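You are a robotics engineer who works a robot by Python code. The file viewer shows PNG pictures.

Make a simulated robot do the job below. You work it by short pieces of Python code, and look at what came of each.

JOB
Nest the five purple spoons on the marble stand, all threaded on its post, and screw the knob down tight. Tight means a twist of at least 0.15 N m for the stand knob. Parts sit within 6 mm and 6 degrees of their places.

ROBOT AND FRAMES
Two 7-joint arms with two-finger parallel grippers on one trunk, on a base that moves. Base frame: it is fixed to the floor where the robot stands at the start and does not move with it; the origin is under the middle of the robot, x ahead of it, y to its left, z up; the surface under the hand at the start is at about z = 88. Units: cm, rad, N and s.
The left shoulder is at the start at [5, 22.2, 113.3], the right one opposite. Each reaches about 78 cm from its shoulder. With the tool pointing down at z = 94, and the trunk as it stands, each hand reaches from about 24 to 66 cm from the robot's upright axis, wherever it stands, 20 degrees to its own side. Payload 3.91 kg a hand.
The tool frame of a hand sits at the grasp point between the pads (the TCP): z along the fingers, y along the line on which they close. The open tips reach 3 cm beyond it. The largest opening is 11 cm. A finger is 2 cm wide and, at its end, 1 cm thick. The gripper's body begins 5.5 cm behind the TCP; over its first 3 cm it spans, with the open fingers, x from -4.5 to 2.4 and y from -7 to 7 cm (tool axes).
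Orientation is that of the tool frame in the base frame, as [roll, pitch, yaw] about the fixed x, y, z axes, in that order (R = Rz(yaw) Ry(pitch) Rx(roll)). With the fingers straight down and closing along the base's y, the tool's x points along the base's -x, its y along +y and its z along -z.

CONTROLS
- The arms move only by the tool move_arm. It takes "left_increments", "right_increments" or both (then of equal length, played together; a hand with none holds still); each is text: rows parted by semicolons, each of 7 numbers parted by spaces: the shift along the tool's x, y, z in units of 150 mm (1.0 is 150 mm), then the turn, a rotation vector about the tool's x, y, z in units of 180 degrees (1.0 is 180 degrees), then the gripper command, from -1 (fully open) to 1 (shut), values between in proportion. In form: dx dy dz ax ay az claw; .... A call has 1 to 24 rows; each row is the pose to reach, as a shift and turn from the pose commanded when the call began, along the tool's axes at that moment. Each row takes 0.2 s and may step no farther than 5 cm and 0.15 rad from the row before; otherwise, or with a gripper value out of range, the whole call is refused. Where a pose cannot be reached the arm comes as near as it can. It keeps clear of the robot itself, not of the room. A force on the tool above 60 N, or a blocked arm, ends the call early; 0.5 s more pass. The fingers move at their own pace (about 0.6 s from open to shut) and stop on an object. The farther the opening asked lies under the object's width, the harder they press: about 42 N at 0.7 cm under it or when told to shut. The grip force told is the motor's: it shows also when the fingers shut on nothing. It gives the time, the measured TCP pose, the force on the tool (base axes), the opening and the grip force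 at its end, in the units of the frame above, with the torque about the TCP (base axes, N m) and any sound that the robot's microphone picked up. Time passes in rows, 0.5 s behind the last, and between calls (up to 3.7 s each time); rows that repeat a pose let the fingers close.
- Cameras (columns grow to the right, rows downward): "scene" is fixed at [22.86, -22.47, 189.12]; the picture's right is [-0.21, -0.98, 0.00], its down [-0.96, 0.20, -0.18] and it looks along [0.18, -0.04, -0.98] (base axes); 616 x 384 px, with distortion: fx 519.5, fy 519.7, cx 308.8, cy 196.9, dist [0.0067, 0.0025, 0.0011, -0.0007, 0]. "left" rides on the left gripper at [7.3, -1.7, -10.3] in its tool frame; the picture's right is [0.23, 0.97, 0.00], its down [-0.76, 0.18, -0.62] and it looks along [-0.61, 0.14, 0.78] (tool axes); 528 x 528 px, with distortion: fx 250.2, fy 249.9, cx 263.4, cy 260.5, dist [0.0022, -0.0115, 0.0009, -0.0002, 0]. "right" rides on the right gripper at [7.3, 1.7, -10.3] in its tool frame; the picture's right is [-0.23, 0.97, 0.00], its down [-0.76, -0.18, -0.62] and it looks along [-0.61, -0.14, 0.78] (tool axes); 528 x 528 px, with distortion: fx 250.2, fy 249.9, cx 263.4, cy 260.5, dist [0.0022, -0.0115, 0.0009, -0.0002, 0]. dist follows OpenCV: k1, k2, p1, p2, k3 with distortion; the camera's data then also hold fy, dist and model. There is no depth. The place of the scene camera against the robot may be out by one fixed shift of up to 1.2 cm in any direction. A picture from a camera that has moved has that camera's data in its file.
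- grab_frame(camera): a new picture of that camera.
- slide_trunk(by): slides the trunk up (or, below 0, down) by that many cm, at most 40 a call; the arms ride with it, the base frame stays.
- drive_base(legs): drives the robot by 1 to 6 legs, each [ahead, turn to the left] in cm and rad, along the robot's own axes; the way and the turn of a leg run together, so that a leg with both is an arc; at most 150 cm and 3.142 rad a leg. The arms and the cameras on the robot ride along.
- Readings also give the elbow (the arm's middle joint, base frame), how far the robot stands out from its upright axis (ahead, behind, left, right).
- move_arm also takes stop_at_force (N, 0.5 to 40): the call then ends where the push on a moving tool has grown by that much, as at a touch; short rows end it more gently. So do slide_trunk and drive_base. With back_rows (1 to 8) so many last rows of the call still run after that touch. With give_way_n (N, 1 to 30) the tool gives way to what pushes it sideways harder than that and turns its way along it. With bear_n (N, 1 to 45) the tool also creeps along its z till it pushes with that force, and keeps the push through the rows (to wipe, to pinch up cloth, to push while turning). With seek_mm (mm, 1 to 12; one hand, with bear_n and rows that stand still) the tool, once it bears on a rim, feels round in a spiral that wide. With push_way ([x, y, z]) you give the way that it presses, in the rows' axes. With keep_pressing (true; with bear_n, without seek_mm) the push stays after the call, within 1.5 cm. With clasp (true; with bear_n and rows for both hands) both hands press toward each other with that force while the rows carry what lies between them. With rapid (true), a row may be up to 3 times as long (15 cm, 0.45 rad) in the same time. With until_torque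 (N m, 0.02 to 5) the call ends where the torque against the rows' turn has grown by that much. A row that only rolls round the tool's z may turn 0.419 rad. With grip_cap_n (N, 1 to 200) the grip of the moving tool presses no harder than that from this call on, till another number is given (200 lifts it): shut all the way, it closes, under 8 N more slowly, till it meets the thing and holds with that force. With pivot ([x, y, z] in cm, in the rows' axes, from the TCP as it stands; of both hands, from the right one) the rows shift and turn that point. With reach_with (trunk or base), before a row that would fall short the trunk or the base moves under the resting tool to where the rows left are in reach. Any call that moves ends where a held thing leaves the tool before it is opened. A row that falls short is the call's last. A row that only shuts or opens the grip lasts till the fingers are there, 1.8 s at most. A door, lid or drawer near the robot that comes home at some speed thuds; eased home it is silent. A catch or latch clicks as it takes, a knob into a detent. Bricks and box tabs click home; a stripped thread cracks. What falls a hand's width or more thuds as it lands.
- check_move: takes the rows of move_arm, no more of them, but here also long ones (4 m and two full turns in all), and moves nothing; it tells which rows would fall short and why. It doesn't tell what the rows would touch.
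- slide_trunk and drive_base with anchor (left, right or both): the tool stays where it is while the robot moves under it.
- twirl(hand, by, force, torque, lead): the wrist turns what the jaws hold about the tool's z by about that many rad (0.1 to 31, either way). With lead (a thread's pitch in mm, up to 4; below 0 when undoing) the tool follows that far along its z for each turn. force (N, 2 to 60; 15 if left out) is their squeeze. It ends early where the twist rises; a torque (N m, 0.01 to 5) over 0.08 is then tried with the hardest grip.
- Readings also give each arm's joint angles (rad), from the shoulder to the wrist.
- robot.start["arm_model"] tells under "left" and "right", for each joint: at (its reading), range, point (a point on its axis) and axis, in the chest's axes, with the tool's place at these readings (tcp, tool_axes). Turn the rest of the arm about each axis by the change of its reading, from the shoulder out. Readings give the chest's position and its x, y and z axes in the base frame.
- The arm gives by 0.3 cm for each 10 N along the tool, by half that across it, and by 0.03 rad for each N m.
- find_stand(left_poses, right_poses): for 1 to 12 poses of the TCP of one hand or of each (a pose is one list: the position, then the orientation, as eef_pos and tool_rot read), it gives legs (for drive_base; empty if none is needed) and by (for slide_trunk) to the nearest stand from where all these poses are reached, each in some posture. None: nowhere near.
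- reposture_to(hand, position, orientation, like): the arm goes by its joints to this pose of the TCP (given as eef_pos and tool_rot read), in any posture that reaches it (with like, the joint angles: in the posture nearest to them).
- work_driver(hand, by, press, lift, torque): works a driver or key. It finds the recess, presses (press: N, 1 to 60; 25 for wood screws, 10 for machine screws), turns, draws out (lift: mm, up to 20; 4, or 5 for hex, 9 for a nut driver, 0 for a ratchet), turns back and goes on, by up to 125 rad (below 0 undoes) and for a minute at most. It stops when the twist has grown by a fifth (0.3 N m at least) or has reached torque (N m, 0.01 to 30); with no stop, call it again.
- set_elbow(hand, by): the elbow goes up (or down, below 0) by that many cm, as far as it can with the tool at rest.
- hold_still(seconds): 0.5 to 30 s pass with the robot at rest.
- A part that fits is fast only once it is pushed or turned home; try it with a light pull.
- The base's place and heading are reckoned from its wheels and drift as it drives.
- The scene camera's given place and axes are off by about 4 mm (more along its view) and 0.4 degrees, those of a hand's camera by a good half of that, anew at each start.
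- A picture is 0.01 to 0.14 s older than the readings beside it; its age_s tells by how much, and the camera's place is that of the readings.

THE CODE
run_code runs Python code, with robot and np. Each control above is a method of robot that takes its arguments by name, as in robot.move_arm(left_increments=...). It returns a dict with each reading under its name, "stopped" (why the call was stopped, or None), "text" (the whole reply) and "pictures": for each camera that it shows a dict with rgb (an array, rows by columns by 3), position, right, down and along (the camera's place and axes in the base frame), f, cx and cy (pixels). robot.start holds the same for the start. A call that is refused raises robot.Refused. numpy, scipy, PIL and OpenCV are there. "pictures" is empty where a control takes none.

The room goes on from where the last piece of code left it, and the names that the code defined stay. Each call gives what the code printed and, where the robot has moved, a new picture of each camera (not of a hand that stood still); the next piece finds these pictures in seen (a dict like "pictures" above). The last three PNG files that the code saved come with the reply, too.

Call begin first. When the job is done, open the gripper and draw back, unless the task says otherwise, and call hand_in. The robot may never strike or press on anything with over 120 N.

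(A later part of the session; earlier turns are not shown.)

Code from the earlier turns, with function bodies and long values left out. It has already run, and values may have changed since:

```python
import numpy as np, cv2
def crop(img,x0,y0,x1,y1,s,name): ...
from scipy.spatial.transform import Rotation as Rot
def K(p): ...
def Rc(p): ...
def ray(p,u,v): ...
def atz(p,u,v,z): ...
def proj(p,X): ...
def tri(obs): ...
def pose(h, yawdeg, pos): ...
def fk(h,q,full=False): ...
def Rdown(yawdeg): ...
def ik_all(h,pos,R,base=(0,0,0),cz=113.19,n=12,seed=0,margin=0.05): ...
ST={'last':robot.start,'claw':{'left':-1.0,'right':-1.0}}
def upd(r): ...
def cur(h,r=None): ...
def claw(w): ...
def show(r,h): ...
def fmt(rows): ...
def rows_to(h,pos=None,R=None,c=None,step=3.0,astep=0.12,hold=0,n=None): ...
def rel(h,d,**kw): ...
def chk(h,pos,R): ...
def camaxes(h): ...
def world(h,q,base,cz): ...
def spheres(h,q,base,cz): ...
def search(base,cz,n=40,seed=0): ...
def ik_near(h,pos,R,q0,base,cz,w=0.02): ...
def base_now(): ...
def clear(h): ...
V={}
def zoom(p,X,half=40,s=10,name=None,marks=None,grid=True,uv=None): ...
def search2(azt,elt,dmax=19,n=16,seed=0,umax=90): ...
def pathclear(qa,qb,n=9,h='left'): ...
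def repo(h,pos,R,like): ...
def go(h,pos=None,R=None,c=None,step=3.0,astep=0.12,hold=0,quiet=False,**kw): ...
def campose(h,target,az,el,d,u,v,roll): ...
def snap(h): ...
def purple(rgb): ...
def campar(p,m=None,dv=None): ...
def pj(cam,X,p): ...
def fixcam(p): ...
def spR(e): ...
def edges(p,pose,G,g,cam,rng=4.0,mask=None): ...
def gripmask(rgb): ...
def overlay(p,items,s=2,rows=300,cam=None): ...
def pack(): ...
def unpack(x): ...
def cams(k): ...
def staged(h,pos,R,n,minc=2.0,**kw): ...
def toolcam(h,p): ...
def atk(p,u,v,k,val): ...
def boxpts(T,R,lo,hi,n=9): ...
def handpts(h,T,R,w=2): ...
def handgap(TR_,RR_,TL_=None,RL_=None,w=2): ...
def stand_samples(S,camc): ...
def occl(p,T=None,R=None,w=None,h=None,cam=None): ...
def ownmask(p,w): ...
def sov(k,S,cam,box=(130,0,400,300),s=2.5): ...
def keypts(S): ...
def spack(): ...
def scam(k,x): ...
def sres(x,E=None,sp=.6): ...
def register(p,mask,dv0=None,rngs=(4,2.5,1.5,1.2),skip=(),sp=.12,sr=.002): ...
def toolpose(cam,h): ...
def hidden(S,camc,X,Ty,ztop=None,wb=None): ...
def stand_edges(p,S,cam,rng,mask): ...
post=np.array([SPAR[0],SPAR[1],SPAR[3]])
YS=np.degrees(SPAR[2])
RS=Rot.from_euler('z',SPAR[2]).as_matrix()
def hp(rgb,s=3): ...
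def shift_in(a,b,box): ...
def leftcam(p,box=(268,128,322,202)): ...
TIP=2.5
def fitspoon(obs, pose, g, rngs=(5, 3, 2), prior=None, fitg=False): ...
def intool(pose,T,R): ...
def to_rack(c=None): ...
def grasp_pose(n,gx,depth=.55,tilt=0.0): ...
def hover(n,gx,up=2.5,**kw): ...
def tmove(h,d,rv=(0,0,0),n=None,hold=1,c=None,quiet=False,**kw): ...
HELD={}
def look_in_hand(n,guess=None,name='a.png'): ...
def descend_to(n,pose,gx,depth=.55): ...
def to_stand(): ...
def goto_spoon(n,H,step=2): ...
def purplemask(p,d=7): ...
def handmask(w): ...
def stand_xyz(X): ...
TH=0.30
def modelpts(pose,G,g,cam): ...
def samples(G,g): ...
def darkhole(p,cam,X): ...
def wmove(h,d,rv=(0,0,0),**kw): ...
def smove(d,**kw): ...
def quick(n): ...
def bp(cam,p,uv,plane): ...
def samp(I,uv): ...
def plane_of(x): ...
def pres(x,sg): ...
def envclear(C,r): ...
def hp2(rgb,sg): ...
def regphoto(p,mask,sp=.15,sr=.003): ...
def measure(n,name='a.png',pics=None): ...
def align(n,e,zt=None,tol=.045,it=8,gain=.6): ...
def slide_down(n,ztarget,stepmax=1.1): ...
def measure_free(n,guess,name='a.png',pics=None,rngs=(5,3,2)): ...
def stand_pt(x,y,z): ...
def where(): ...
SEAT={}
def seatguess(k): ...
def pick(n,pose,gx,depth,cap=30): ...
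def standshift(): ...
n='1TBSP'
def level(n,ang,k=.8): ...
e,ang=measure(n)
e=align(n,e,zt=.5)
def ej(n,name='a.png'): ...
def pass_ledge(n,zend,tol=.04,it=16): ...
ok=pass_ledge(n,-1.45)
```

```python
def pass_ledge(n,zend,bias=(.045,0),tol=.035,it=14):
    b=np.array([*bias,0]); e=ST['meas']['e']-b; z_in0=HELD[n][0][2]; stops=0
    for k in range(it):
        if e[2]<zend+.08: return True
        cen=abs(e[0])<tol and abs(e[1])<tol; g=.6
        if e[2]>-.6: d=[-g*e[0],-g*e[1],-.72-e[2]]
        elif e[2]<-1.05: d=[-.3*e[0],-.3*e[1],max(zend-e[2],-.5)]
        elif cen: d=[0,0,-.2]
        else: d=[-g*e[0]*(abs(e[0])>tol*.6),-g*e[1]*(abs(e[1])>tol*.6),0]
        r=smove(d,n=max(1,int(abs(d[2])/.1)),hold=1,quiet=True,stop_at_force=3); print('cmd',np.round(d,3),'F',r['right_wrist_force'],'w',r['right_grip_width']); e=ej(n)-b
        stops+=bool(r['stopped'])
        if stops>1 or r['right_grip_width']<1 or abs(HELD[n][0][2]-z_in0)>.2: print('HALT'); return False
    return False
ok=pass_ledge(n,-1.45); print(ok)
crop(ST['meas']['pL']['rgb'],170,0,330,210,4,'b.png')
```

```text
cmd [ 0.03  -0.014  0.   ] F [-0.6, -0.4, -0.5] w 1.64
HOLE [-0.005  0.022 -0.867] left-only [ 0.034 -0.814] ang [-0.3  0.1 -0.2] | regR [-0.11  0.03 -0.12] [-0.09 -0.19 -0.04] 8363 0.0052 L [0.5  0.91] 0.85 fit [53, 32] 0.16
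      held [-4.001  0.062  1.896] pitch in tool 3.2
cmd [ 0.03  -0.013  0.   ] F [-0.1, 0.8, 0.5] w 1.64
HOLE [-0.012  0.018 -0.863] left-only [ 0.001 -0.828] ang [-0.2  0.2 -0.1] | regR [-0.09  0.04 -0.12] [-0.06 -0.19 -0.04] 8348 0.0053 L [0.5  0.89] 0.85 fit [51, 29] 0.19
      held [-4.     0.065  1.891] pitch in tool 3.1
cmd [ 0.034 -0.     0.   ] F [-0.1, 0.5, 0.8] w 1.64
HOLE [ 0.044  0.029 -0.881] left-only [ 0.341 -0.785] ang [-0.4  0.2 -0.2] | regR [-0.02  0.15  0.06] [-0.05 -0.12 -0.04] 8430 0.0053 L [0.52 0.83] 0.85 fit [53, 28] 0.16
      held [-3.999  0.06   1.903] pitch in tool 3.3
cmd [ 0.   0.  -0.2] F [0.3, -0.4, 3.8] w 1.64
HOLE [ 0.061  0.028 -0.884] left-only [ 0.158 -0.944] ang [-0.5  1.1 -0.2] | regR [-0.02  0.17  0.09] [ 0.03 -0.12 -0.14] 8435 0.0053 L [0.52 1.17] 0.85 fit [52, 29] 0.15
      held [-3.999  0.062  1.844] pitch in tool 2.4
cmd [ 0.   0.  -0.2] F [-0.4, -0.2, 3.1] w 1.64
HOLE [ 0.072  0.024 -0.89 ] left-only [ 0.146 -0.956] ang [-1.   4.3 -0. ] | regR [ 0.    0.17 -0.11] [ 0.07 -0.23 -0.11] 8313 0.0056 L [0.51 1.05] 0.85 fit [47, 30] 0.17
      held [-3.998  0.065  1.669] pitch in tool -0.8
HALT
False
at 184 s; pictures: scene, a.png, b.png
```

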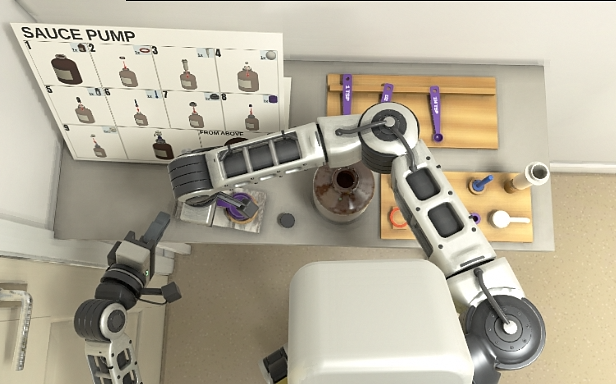

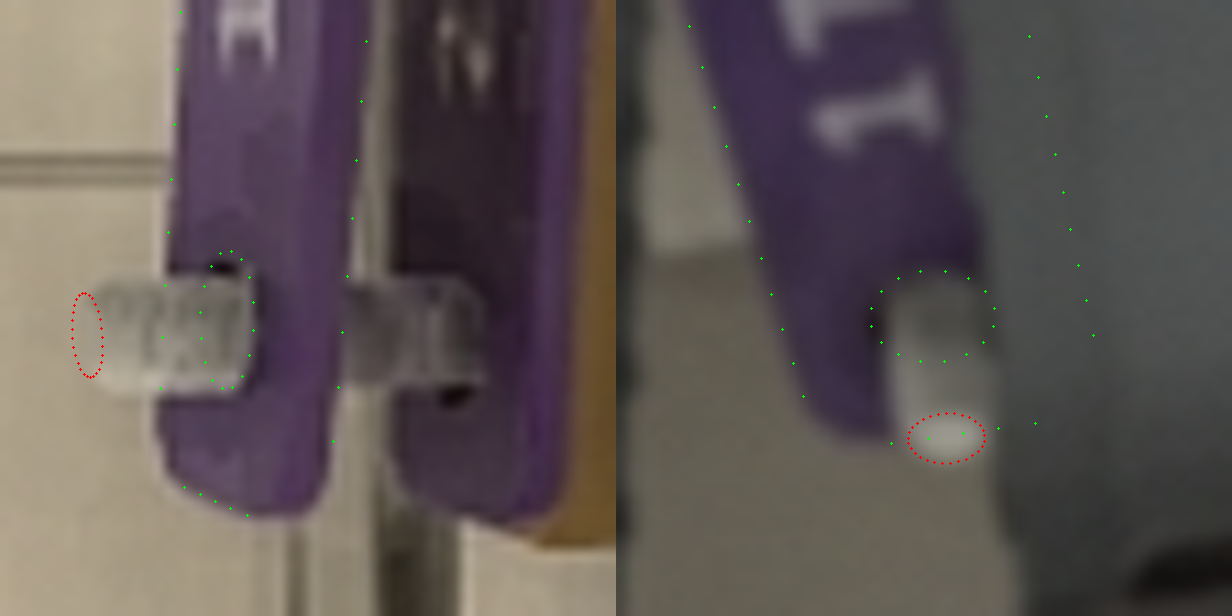

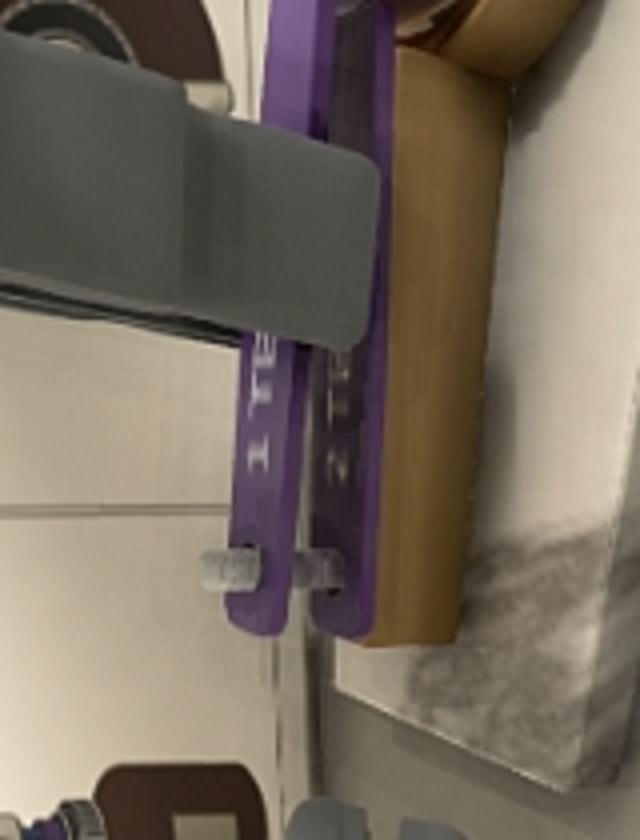

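```python
for k in range(5):
    e=ST['meas']['e']; d=[np.clip(-.5*(e[0]-.035),-.03,.03),np.clip(-.7*(e[1]+.035),-.035,.035),0]
    r=smove(d,n=1,hold=2,quiet=True); print('cmd',np.round(d,3),'F',r['right_wrist_force'],'w',r['right_grip_width']); e=ej(n)
    if e[2]<-.96 or (abs(e[0]-.035)<.025 and abs(e[1]+.035)<.02): break
```

```text
cmd [-0.018 -0.035  0.   ] F [0.3, 0.2, 0.2] w 1.64
HOLE [ 0.067  0.016 -1.065] left-only [ 0.221 -1.076] ang [-0.6  4.2 -0. ] | regR [-0.06  0.17 -0.08] [-0.01 -0.26 -0.17] 8261 0.0057 L [0.35 0.73] 0.85 fit [48, 19] 0.15
      held [-3.998  0.065  1.661] pitch in tool -0.9
at 185 s; pictures: scene, a.png
```

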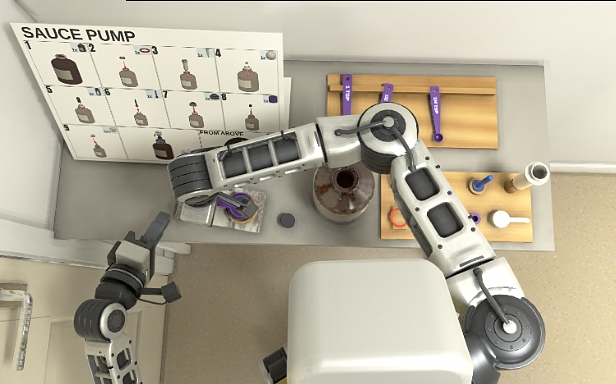

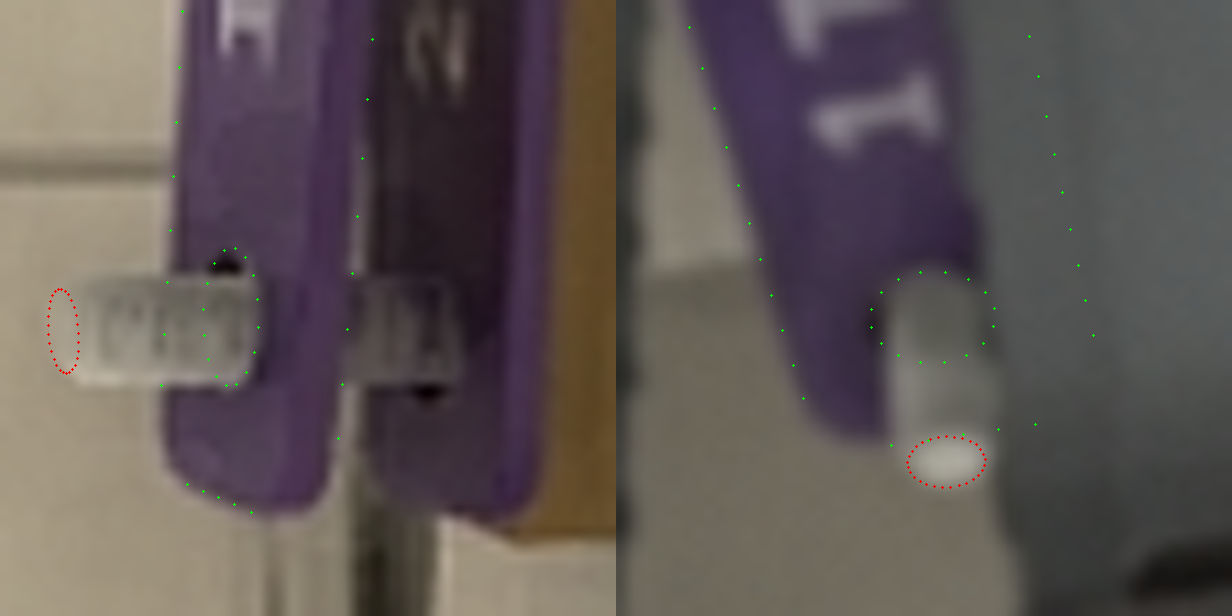

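```python
r=level(n,ST['meas']['ang']*[0,1,0],k=.9); print(r['right_wrist_force']); e=ej(n)
r=smove([-.3*(e[0]-.035),-.4*(e[1]+.03),-1.48-e[2]],n=4,hold=1,stop_at_force=3,quiet=True); print(r['right_wrist_force']); e=ej(n)
def release(n,k):
    r=tmove('right',[0,0,0],c=claw(2.6),hold=3,quiet=True); r=smove([0,0,1.0],n=2,quiet=True)
    r=go('right',stand_pt(3.5,0,TIP+1),Rdown(YS),c=claw(3.2),hold=1,quiet=True); SEAT[n]=measure_free(n,seatguess(k),'b.png',rngs=(2.5,2,1.5))
release(n,2)
```

```text
[-0.1, 1.8, 0.1]
HOLE [ 0.089 -0.014 -1.075] left-only [ 0.305 -1.037] ang [-0.2  0.4 -0.1] | regR [-0.01  0.01 -0.06] [ 0.03 -0.19 -0.03] 8957 0.0053 L [0.41 0.36] 0.85 fit [46, 16] 0.13
      held [-4.002  0.062  1.693] pitch in tool -0.8
[1.1, 1.9, -0.6]
HOLE [ 0.08   0.002 -1.413] left-only [ 0.187 -1.431] ang [-0.1  0.7 -0. ] | regR [ 0.08  0.13 -0.12] [-0.   -0.21 -0.1 ] 8644 0.0055 L [0.5  0.87] 0.84 fit [48, 18] 0.15
      held [-4.001  0.067  1.657] pitch in tool -1.0
hole [ 0.044 -0.003 -2.134] bowl [ 9.543  0.021 -2.074] ang [-1.5 -0.4  0.1] [66, 28] 0.19 regR [-0.    0.07  0.05] 0.003 L [0.36 0.76] 0.93
at 189 s; pictures: scene, right, a.png, b.png
```

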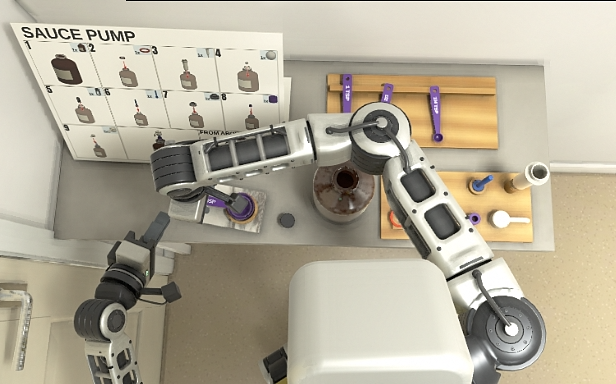

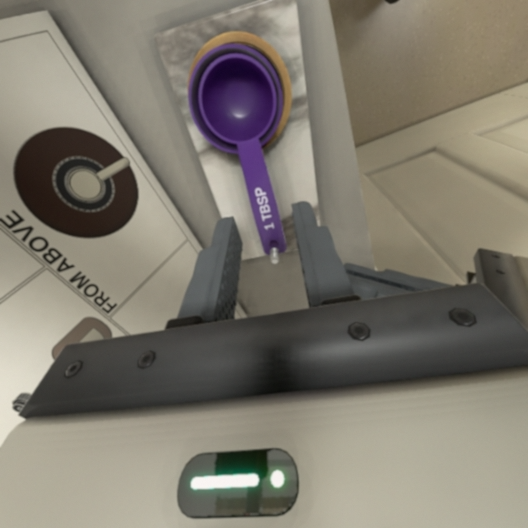

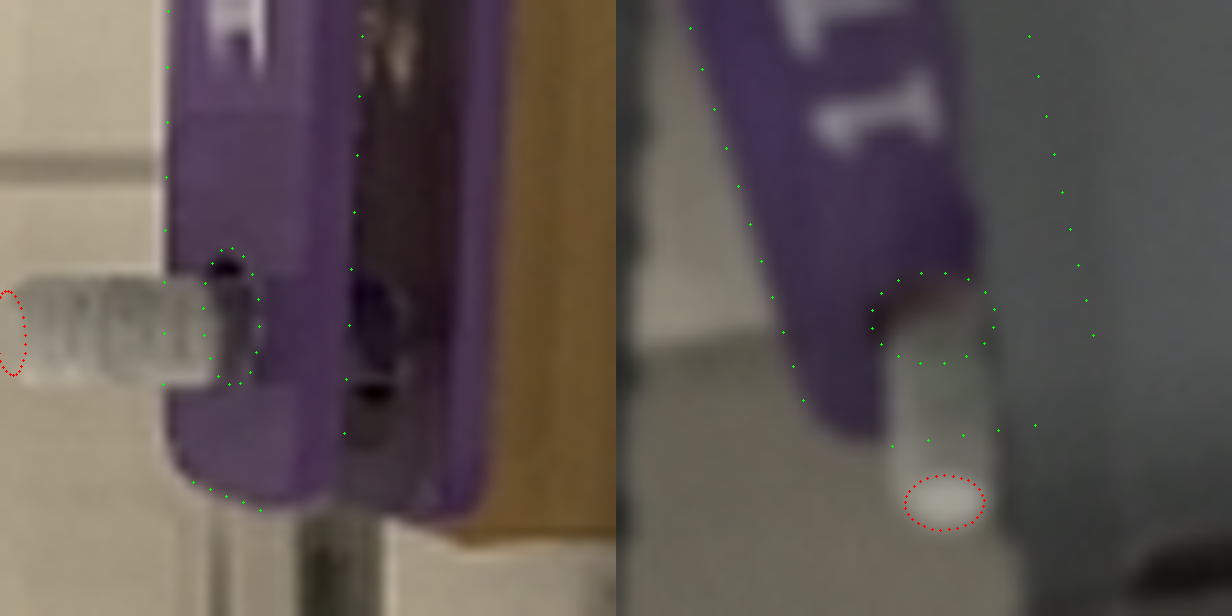

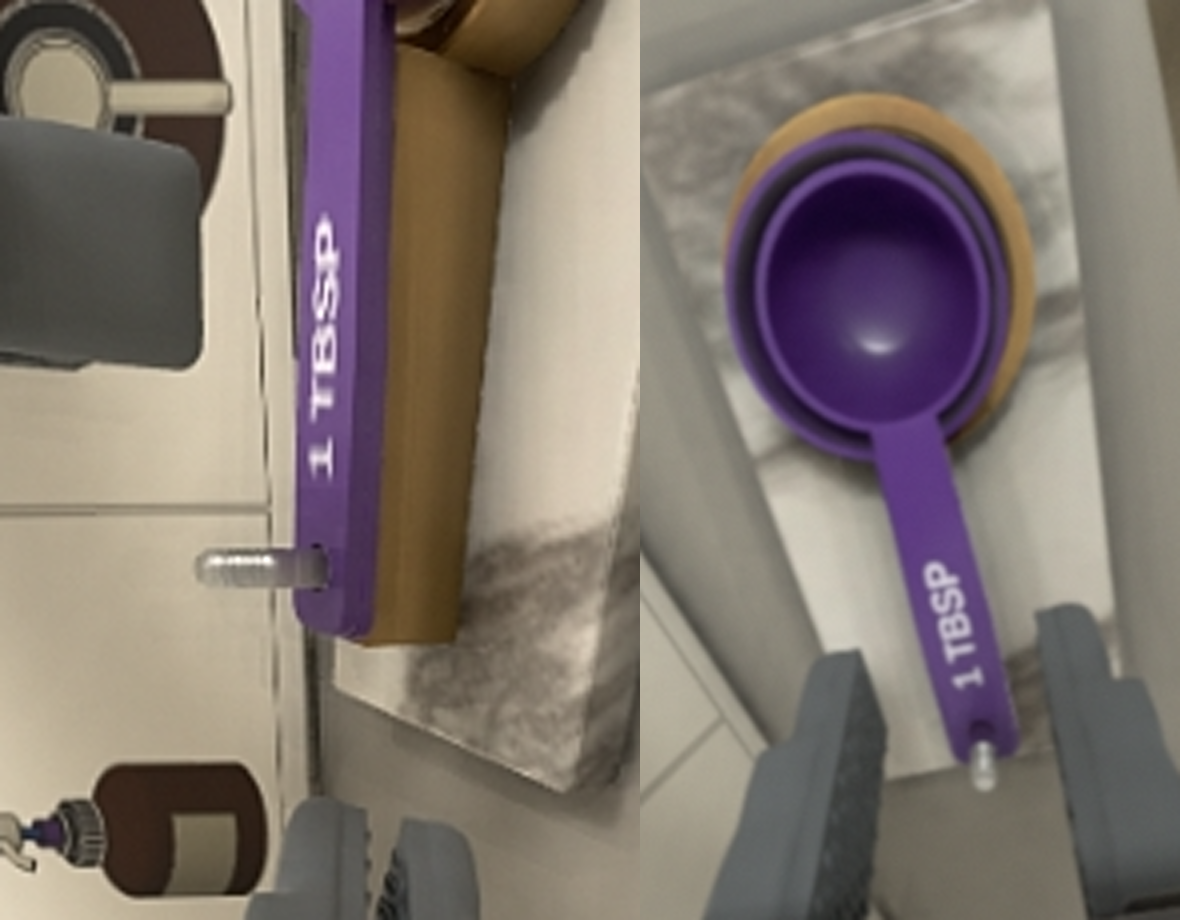

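```python
n='1TSP'
ok=to_rack(c=claw(3.2))
if ok:
    pose_h=hover(n,3.9,depth=.8,tilt=1.0)
    ok=pick(n,pose_h,3.9,.8); print(ok,clear('right'))
```

```text
1 [49.84, -21.91, 111.04] elb [42.56, -49.19, 123.99] q [ 1.65  0.57 -1.4   1.6   1.65 -1.78  0.58] sheet 5.9 cz 121.42
1 [52.27, -36.2, 111.15] elb [37.5, -60.16, 123.24] q [ 1.63  0.98 -1.37  1.74  1.65 -1.8   0.84] bot 7.5 cz 121.79
1 [54.63, -36.88, 107.57] elb [38.07, -60.08, 122.04] q [ 1.56  0.97 -1.4   1.66  1.58 -1.73  1.01] sheet 5.7 cz 121.79
2 [57.17, -37.57, 104.0] elb [38.47, -59.52, 121.2] q [ 1.51  0.95 -1.45  1.56  1.52 -1.64  1.19] back 5.1 cz 121.85
right pos [58.37, -37.56, 94.99] rot [-3.14, 0.01, 2.89] F [0.4, -0.8, 0.4] T [0.0, 0.02, 0.02] w 3.16 gf 0.1 
   q [1.339, 0.899, -1.487, 1.457, 1.428, -1.454, 1.138] elb [38.68, -58.65, 117.51] chest z 121.85 stopped None
fit [ 62.011 -38.637  90.838] [ -0.962   0.019 165.007] [93] 0.17 shift vs map [-0.008  0.015  0.066]
in tool [-3.752 -0.13   4.19 ] [-1.051  0.549  0.582] {'wall': 47.9, 'back': 3.9, 'sheet': 5.0, 'tab': 1.9, 'bot': 3.5, 'hd': 54.8}
in tool [-3.861  0.137  1.554] [-0.383 -0.075 -0.425] [78] 0.16
grip error [ 0.039  0.058 -0.14 ]
in tool [-3.866  0.12   1.648] [ 0.155 -0.154 -0.439] [79] 0.14
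grip error [ 0.034  0.04  -0.042]
in tool [-3.851  0.031  1.668] [ 0.032 -0.006  0.104] [55] 0.13
right pos [58.25, -37.79, 95.61] rot [-3.14, 0.011, 2.875] F [0.0, -0.7, 0.9] T [-0.03, 0.0, -0.05] w 1.68 gf 25.1 
   q [1.398, 0.915, -1.531, 1.48, 1.463, -1.461, 1.159] elb [38.57, -58.8, 117.87] chest z 121.11 stopped None
in tool [-3.855  0.074  1.728] [-0.802  0.198 -0.216] [57] 0.14
True {'wall': 48.1, 'back': 4.0, 'sheet': 5.2, 'tab': 2.6, 'bot': 3.7, 'hd': 54.9}
at 203 s; pictures: scene, right, a.png, b.png
```

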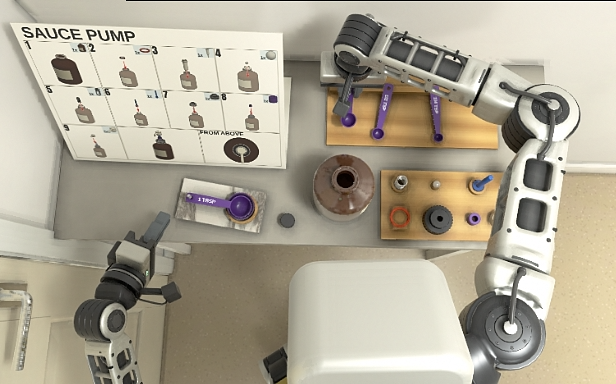

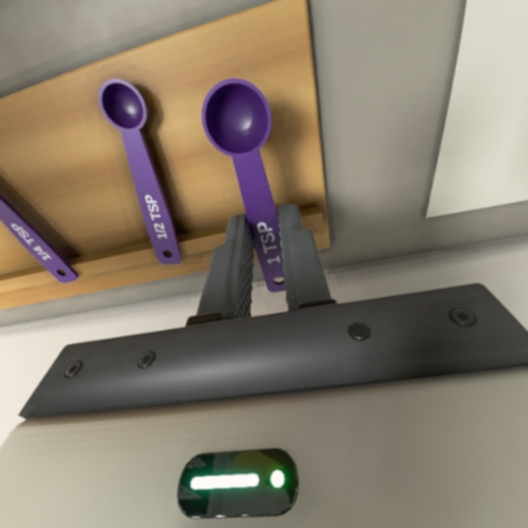

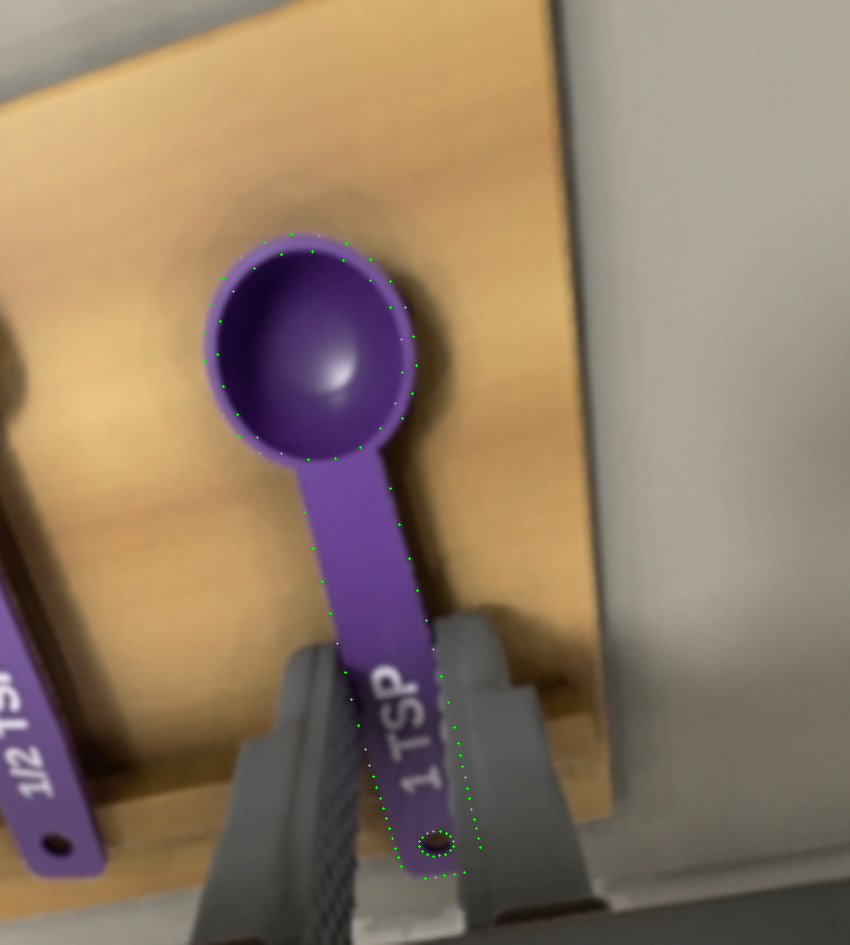

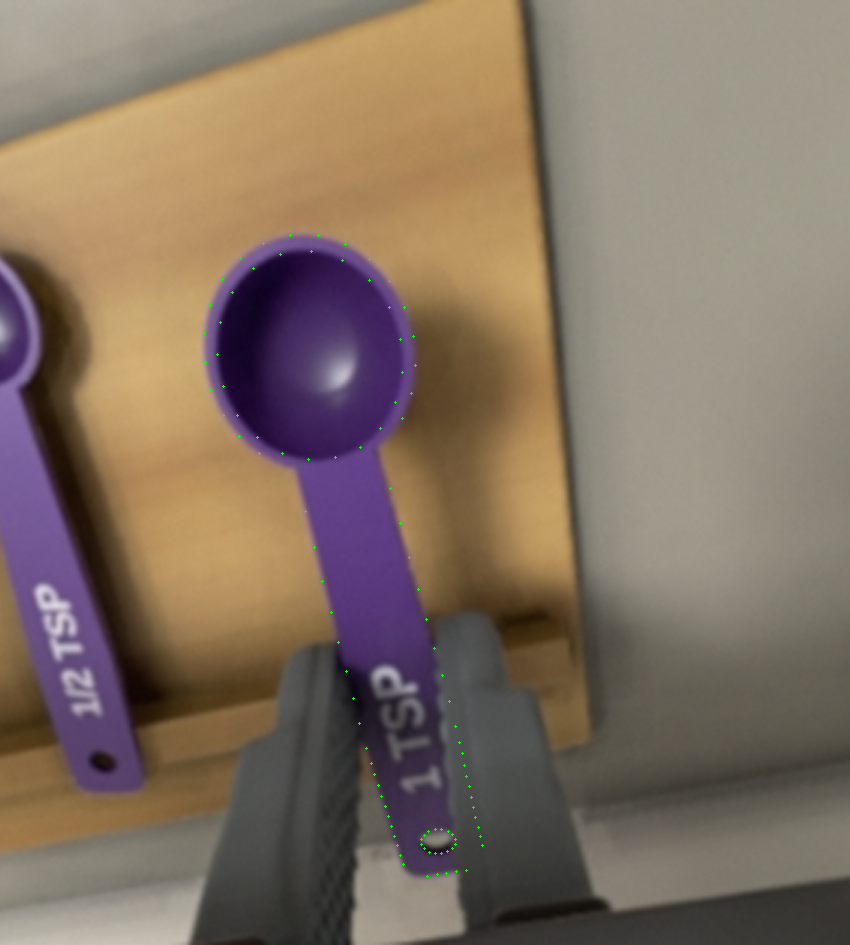

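```python
def zero_roll(n):
    t,Rr=HELD[n]; rv=Rot.from_matrix(Rr@np.diag([1,-1,-1])).as_rotvec(); rv[0]=0; HELD[n]=(t,Rot.from_rotvec(rv).as_matrix()@np.diag([1,-1,-1]))
BIAS=np.array([.03,-.03,0])
def align(n,zt=.52,tol=.05,it=8,gain=.6):
    e=ST['meas']['e']-BIAS
    for k in range(it):
        dz=zt-e[2]
        if abs(e[0])<tol and abs(e[1])<tol and abs(dz)<.12: return True
        d=[-gain*e[0]*(abs(e[0])>tol*.6),-gain*e[1]*(abs(e[1])>tol*.6),dz*.8*(abs(dz)>=.12)]; r=smove(d,n=1,hold=1,quiet=True); print('cmd',np.round(d,3),r['right_wrist_force']); measure(n); e=ST['meas']['e']-BIAS
    return False
def bring(n):
    standshift(); zero_roll(n)
    if not to_stand(): return False
    r=goto_spoon(n,post+[0,0,TH+.7]); print(clear('right')); measure(n); ang=ST['meas']['ang']
    if abs(ang[1:]).max()>.6: level(n,ang*[0,1,1]); measure(n)
    return align(n)
ok=bring(n)
if ok:
    r=smove([0,0,-.65],n=6,hold=1,stop_at_force=3,quiet=True); print(r['right_wrist_force']); e=ej(n)
```

```text
stand px shift [0.42 0.64] sheet [0.35 0.44]
1 [51.94, -40.05, 112.18] elb [35.85, -62.87, 123.17] q [ 1.67  1.08 -1.38  1.77  1.67 -1.83  0.94] bot 9.0 cz 121.47
1 [51.16, -22.11, 111.95] elb [42.2, -48.88, 124.09] q [ 1.65  0.56 -1.38  1.54  1.64 -1.8   0.54] sheet 5.3 cz 121.89
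1 [43.66, -7.86, 104.79] elb [41.91, -36.62, 121.83] q [ 1.57  0.15 -1.49  1.41  1.56 -1.65  0.43] sheet 11.4 cz 121.56
hand gap 3.3
right pos [43.54, -7.7, 97.47] rot [3.139, 0.002, -1.992] F [0.5, 1.2, -0.2] T [0.0, 0.03, 0.0] w 1.68 gf 25.3 
   q [1.438, 0.145, -1.559, 1.395, 1.443, -1.538, 0.422] elb [41.64, -36.61, 117.62] chest z 121.56 stopped None
{'wall': 23.9, 'back': 19.4, 'sheet': 7.8, 'tab': 4.5, 'bot': 7.6, 'hd': 22.9}
HOLE [ 0.108 -0.047  0.988] left-only [0.137 1.007] ang [-0.7 -0.2 -0.2] | regR [ 0.14  0.05 -0.08] [ 0.07 -0.03  0.15] 10013 0.0034 L [0.57 0.73] 0.88 fit [45, 23] 0.17
cmd [-0.047  0.    -0.374] [0.4, 0.5, 0.5]
HOLE [ 0.014 -0.072  0.69 ] left-only [0.036 0.703] ang [-1.  -0.3 -0.2] | regR [ 0.08  0.1  -0.05] [-0.04 -0.12 -0.01] 9773 0.0035 L [0.54 0.79] 0.87 fit [50, 23] 0.15
cmd [ 0.     0.025 -0.136] [-0.5, -0.7, -0.1]
HOLE [ 0.006 -0.079  0.475] left-only [0.036 0.5  ] ang [-1.2 -0.3 -0.1] | regR [-0.03  0.08 -0.1 ] [ 0.   -0.02  0.07] 9616 0.0037 L [0.52 0.75] 0.87 fit [50, 21] 0.15
[-0.5, 0.0, -0.6]
HOLE [ 0.012 -0.092 -0.098] left-only [ 0.255 -0.046] ang [-1.4 -0.3 -0.1] | regR [-0.11  0.06 -0.01] [-0.05 -0.19  0.05] 9239 0.0045 L [0.54 0.81] 0.85 fit [54, 34] 0.15
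      held [-3.843  0.066  1.685] pitch in tool 0.3
at 213 s; pictures: scene, right, a.png
```

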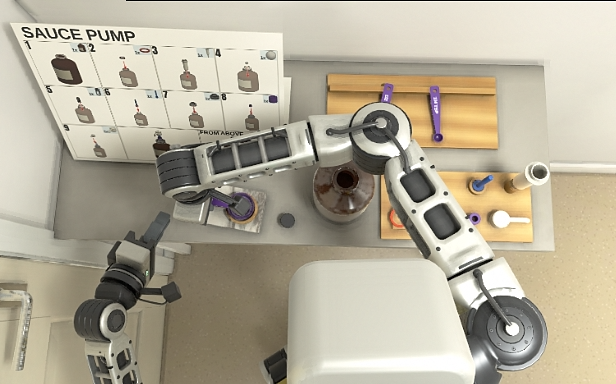

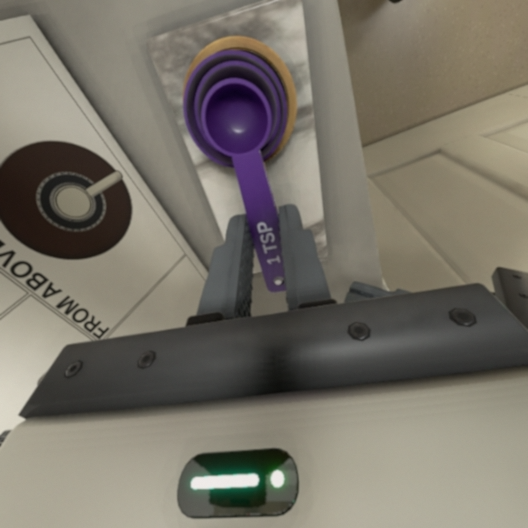

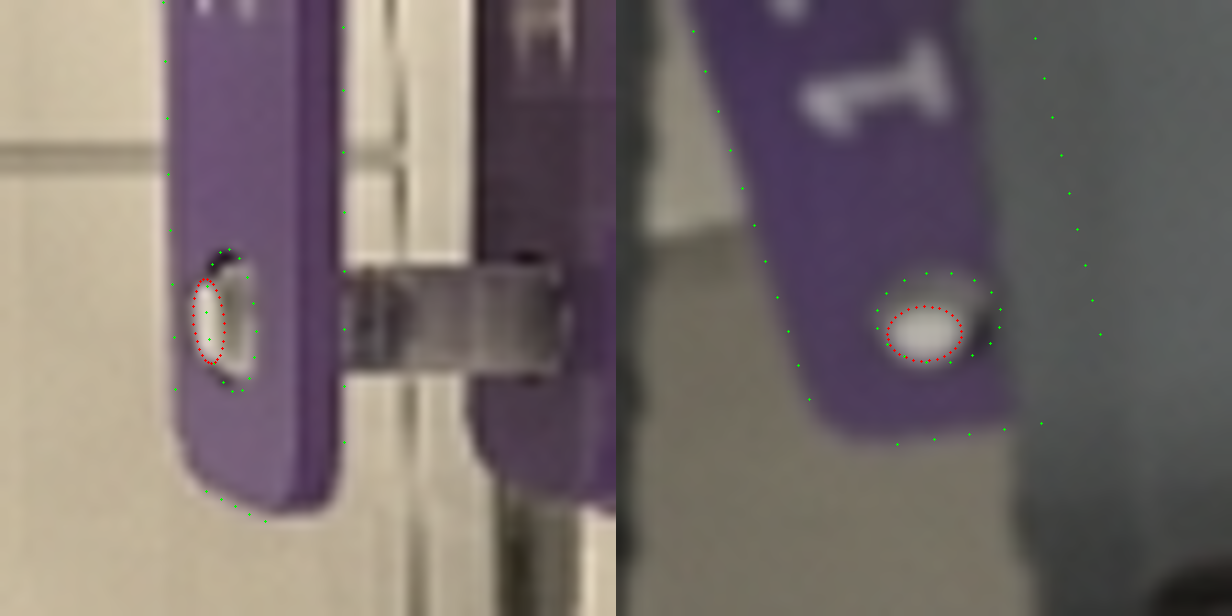

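```python
def pass_ledge(n,zend,bias=(.03,-.025),tol=.03,it=18):
    b=np.array([*bias,0]); e=ST['meas']['e']-b; z_in0=HELD[n][0][2]; pushes=0; sp=[(.05,0),(0,-.05),(-.05,0),(-.05,0),(0,.05),(0,.05),(.05,0),(.05,0)]
    for k in range(it):
        if e[2]<zend+.08: return True
        cen=abs(e[0])<tol and abs(e[1])<tol; g=.6; F=ST['last']['right_wrist_force'][2]; loaded=F>1.8 or z_in0-HELD[n][0][2]>.06
        if e[2]>-.6: d=[-g*e[0],-g*e[1],-.72-e[2]]
        elif e[2]<-.97: d=[-.3*e[0],-.3*e[1],max(zend-e[2],-.5)]
        elif cen and not loaded and pushes<3: d=[0,0,-.17]; pushes+=1
        elif cen: d=[*sp.pop(0),0] if sp else None
        else: d=[-g*e[0]*(abs(e[0])>tol*.6),-g*e[1]*(abs(e[1])>tol*.6),0]
        if d is None: break
        r=smove(d,n=max(1,int(abs(d[2])/.1)),hold=1,quiet=True,stop_at_force=4); print('cmd',np.round(d,3),'F',r['right_wrist_force'],'w',r['right_grip_width']); e=ej(n)-b
        if r['right_grip_width']<1 or abs(HELD[n][0][2]-z_in0)>.25 or (r['stopped'] and e[2]<-.97): print('HALT'); return False
    return False
ok=pass_ledge(n,-1.25,bias=(0,-.025)); print(ok)
crop(ST['meas']['pL']['rgb'],170,0,330,210,4,'b.png')
```

```text
cmd [-0.007  0.04  -0.622] F [1.0, -0.3, 0.3] w 1.68
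HOLE [ 0.024 -0.082 -0.704] left-only [ 0.279 -0.699] ang [-1.6  0.1 -0.2] | regR [ 0.07  0.11 -0.04] [-0.02 -0.21  0.  ] 8858 0.0051 L [0.56 0.84] 0.84 fit [47, 30] 0.18
      held [-3.842  0.059  1.672] pitch in tool -0.0
cmd [-0.015  0.034  0.   ] F [0.1, 0.6, 1.0] w 1.68
HOLE [-0.091 -0.009 -0.712] left-only [-0.053 -0.699] ang [-1.5 -0.  -0.2] | regR [ 0.05  0.01 -0.06] [ 0.01 -0.13 -0.09] 8670 0.005 L [0.59 0.82] 0.85 fit [43, 31] 0.18
      held [-3.843  0.065  1.677] pitch in tool 0.1
cmd [ 0.054 -0.     0.   ] F [0.0, -0.1, 0.1] w 1.68
HOLE [ 0.002 -0.015 -0.7  ] left-only [ 0.236 -0.696] ang [-1.2 -0.2 -0.1] | regR [ 0.07  0.02 -0.03] [ 0.03 -0.1   0.03] 8813 0.0051 L [0.55 0.86] 0.85 fit [44, 29] 0.14
      held [-3.841  0.076  1.668] pitch in tool 0.2
cmd [ 0.    0.   -0.17] F [0.6, -0.9, -0.8] w 1.68
HOLE [-0.005  0.014 -0.962] left-only [ 0.137 -1.045] ang [-0.6 -0.3 -0.2] | regR [0.02 0.17 0.04] [ 0.18 -0.14  0.08] 8676 0.0054 L [0.56 0.82] 0.85 fit [47, 20] 0.17
      held [-3.843  0.066  1.7  ] pitch in tool 0.2
cmd [ 0.    -0.024  0.   ] F [-0.2, 0.1, -0.7] w 1.68
HOLE [-0.001 -0.009 -0.947] left-only [ 0.141 -1.028] ang [-0.1 -0.3 -0.2] | regR [-0.01  0.18  0.03] [ 0.13 -0.2   0.03] 8688 0.0054 L [0.57 0.81] 0.85 fit [46, 19] 0.16
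      held [-3.842  0.069  1.692] pitch in tool 0.3
cmd [ 0.    0.   -0.17] F [-0.1, -0.3, -0.8] w 1.68
HOLE [ 0.01  -0.088 -1.059] left-only [ 0.196 -1.08 ] ang [-0.3 -0.  -0.2] | regR [-0.08  0.12  0.02] [ 0.01 -0.14  0.04] 8629 0.0055 L [0.57 0.83] 0.83 fit [45, 17] 0.18
      held [-3.844  0.066  1.684] pitch in tool 0.1
cmd [-0.003  0.019 -0.191] F [-0.9, 0.3, 0.0] w 1.68
HOLE [ 0.044 -0.016 -1.258] left-only [ 0.248 -1.279] ang [-0.4 -0.  -0.1] | regR [ 0.03  0.1  -0.01] [ 0.08 -0.27 -0.04] 8522 0.0057 L [0.54 0.67] 0.84 fit [47, 19] 0.15
      held [-3.843  0.076  1.67 ] pitch in tool 0.0
True
at 218 s; pictures: scene, right, a.png, b.png
```

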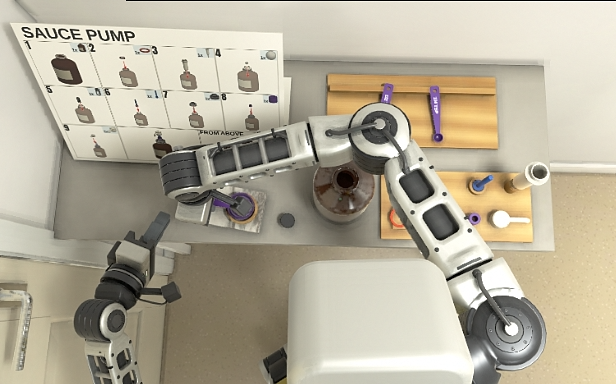

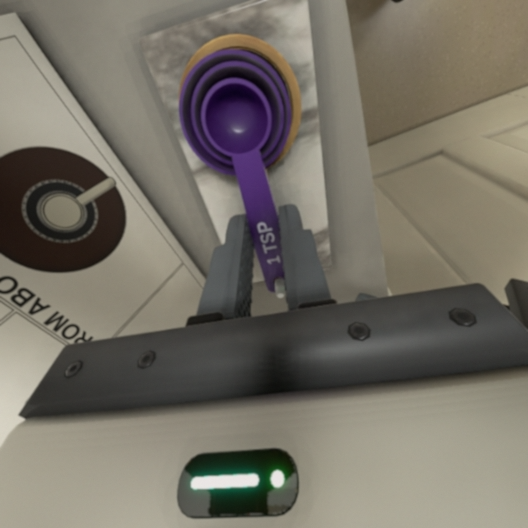

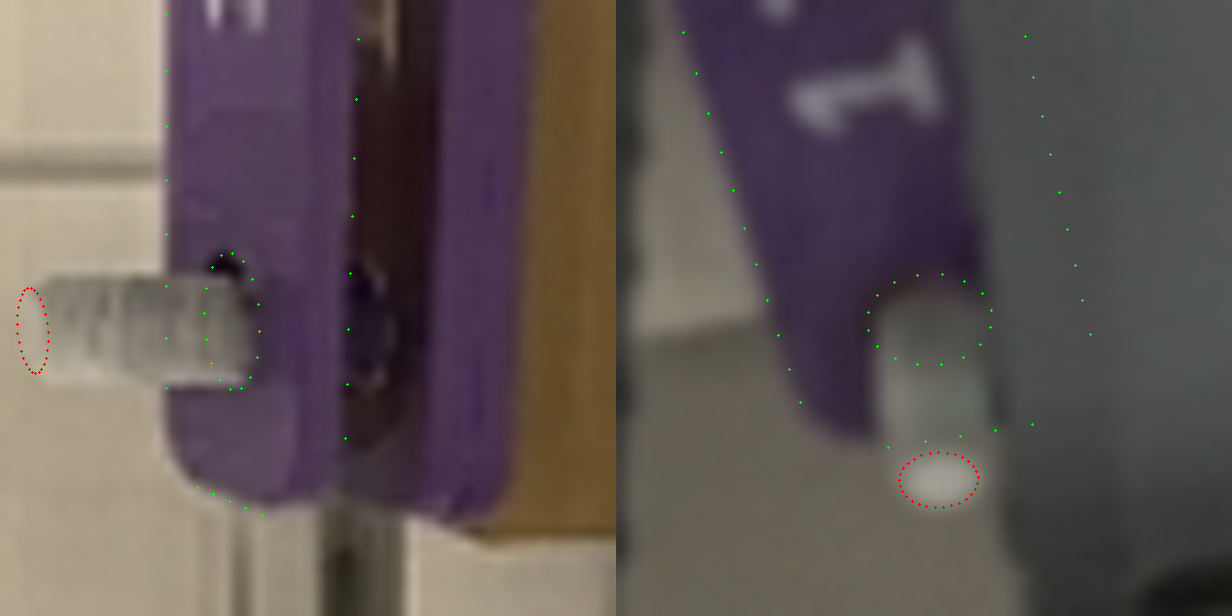

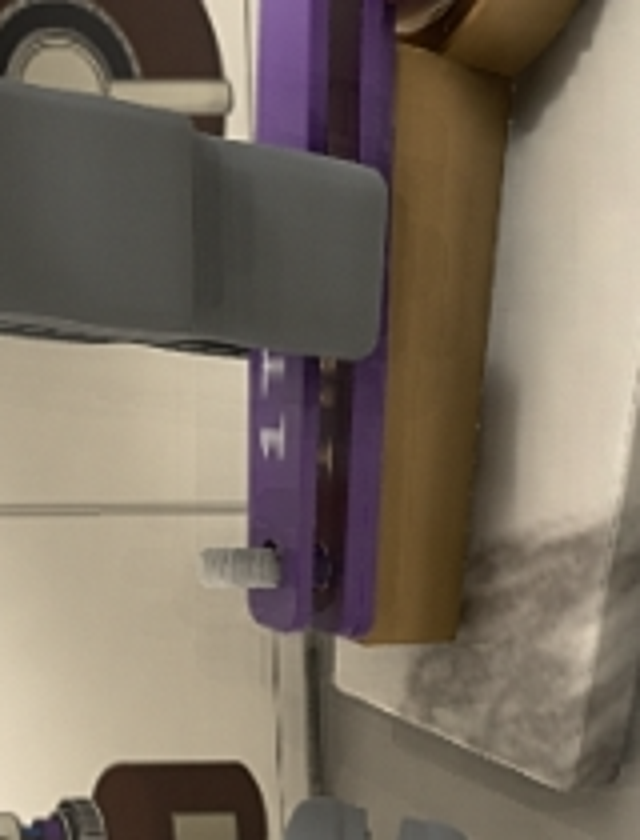

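```python
release(n,3)
if abs(stand_xyz(SEAT[n][:3])[2]+1.85)<.15:
    n='halfTSP'; ok=to_rack(c=claw(3.2))
    if ok: pose_h=hover(n,2.6,depth=.72,tilt=1.0)
```

```text
hole [ 0.036  0.003 -1.895] bowl [ 9.535 -0.037 -1.82 ] ang [ 2.2 -0.5 -0.2] [64, 21] 0.18 regR [ 0.05 -0.    0.05] 0.0029 L [0.41 0.79] 0.93
1 [50.37, -21.98, 111.19] elb [42.43, -49.03, 124.37] q [ 1.66  0.57 -1.42  1.57  1.66 -1.77  0.56] sheet 5.6 cz 121.46
1 [52.06, -36.05, 110.84] elb [37.84, -60.23, 123.36] q [ 1.63  0.98 -1.38  1.75  1.65 -1.81  0.85] bot 7.0 cz 121.46
1 [53.35, -40.56, 107.33] elb [35.44, -62.84, 121.89] q [ 1.56  1.1  -1.4   1.77  1.57 -1.72  1.09] bot 8.4 cz 121.46
2 [54.86, -44.65, 104.03] elb [33.89, -64.56, 121.09] q [ 1.49  1.18 -1.43  1.72  1.51 -1.64  1.34] back 5.8 cz 121.94
right pos [55.61, -44.9, 95.02] rot [-3.138, 0.043, 2.672] F [0.1, -0.2, 0.0] T [0.03, -0.01, -0.05] w 3.19 gf 0.0 
   q [1.306, 1.145, -1.482, 1.653, 1.405, -1.419, 1.312] elb [34.36, -64.2, 118.07] chest z 121.94 stopped None
fit [ 58.167 -45.968  90.73 ] [ -1.247   1.58  152.726] [90] 0.16 shift vs map [ 0.043  0.111 -0.084]
in tool [-2.577  0.22   4.404] [-1.44   0.881  0.376] {'wall': 55.9, 'back': 4.9, 'sheet': 13.0, 'tab': 2.1, 'bot': 3.7, 'hd': 59.6}
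at 229 s; pictures: scene, right, b.png, a.png
```

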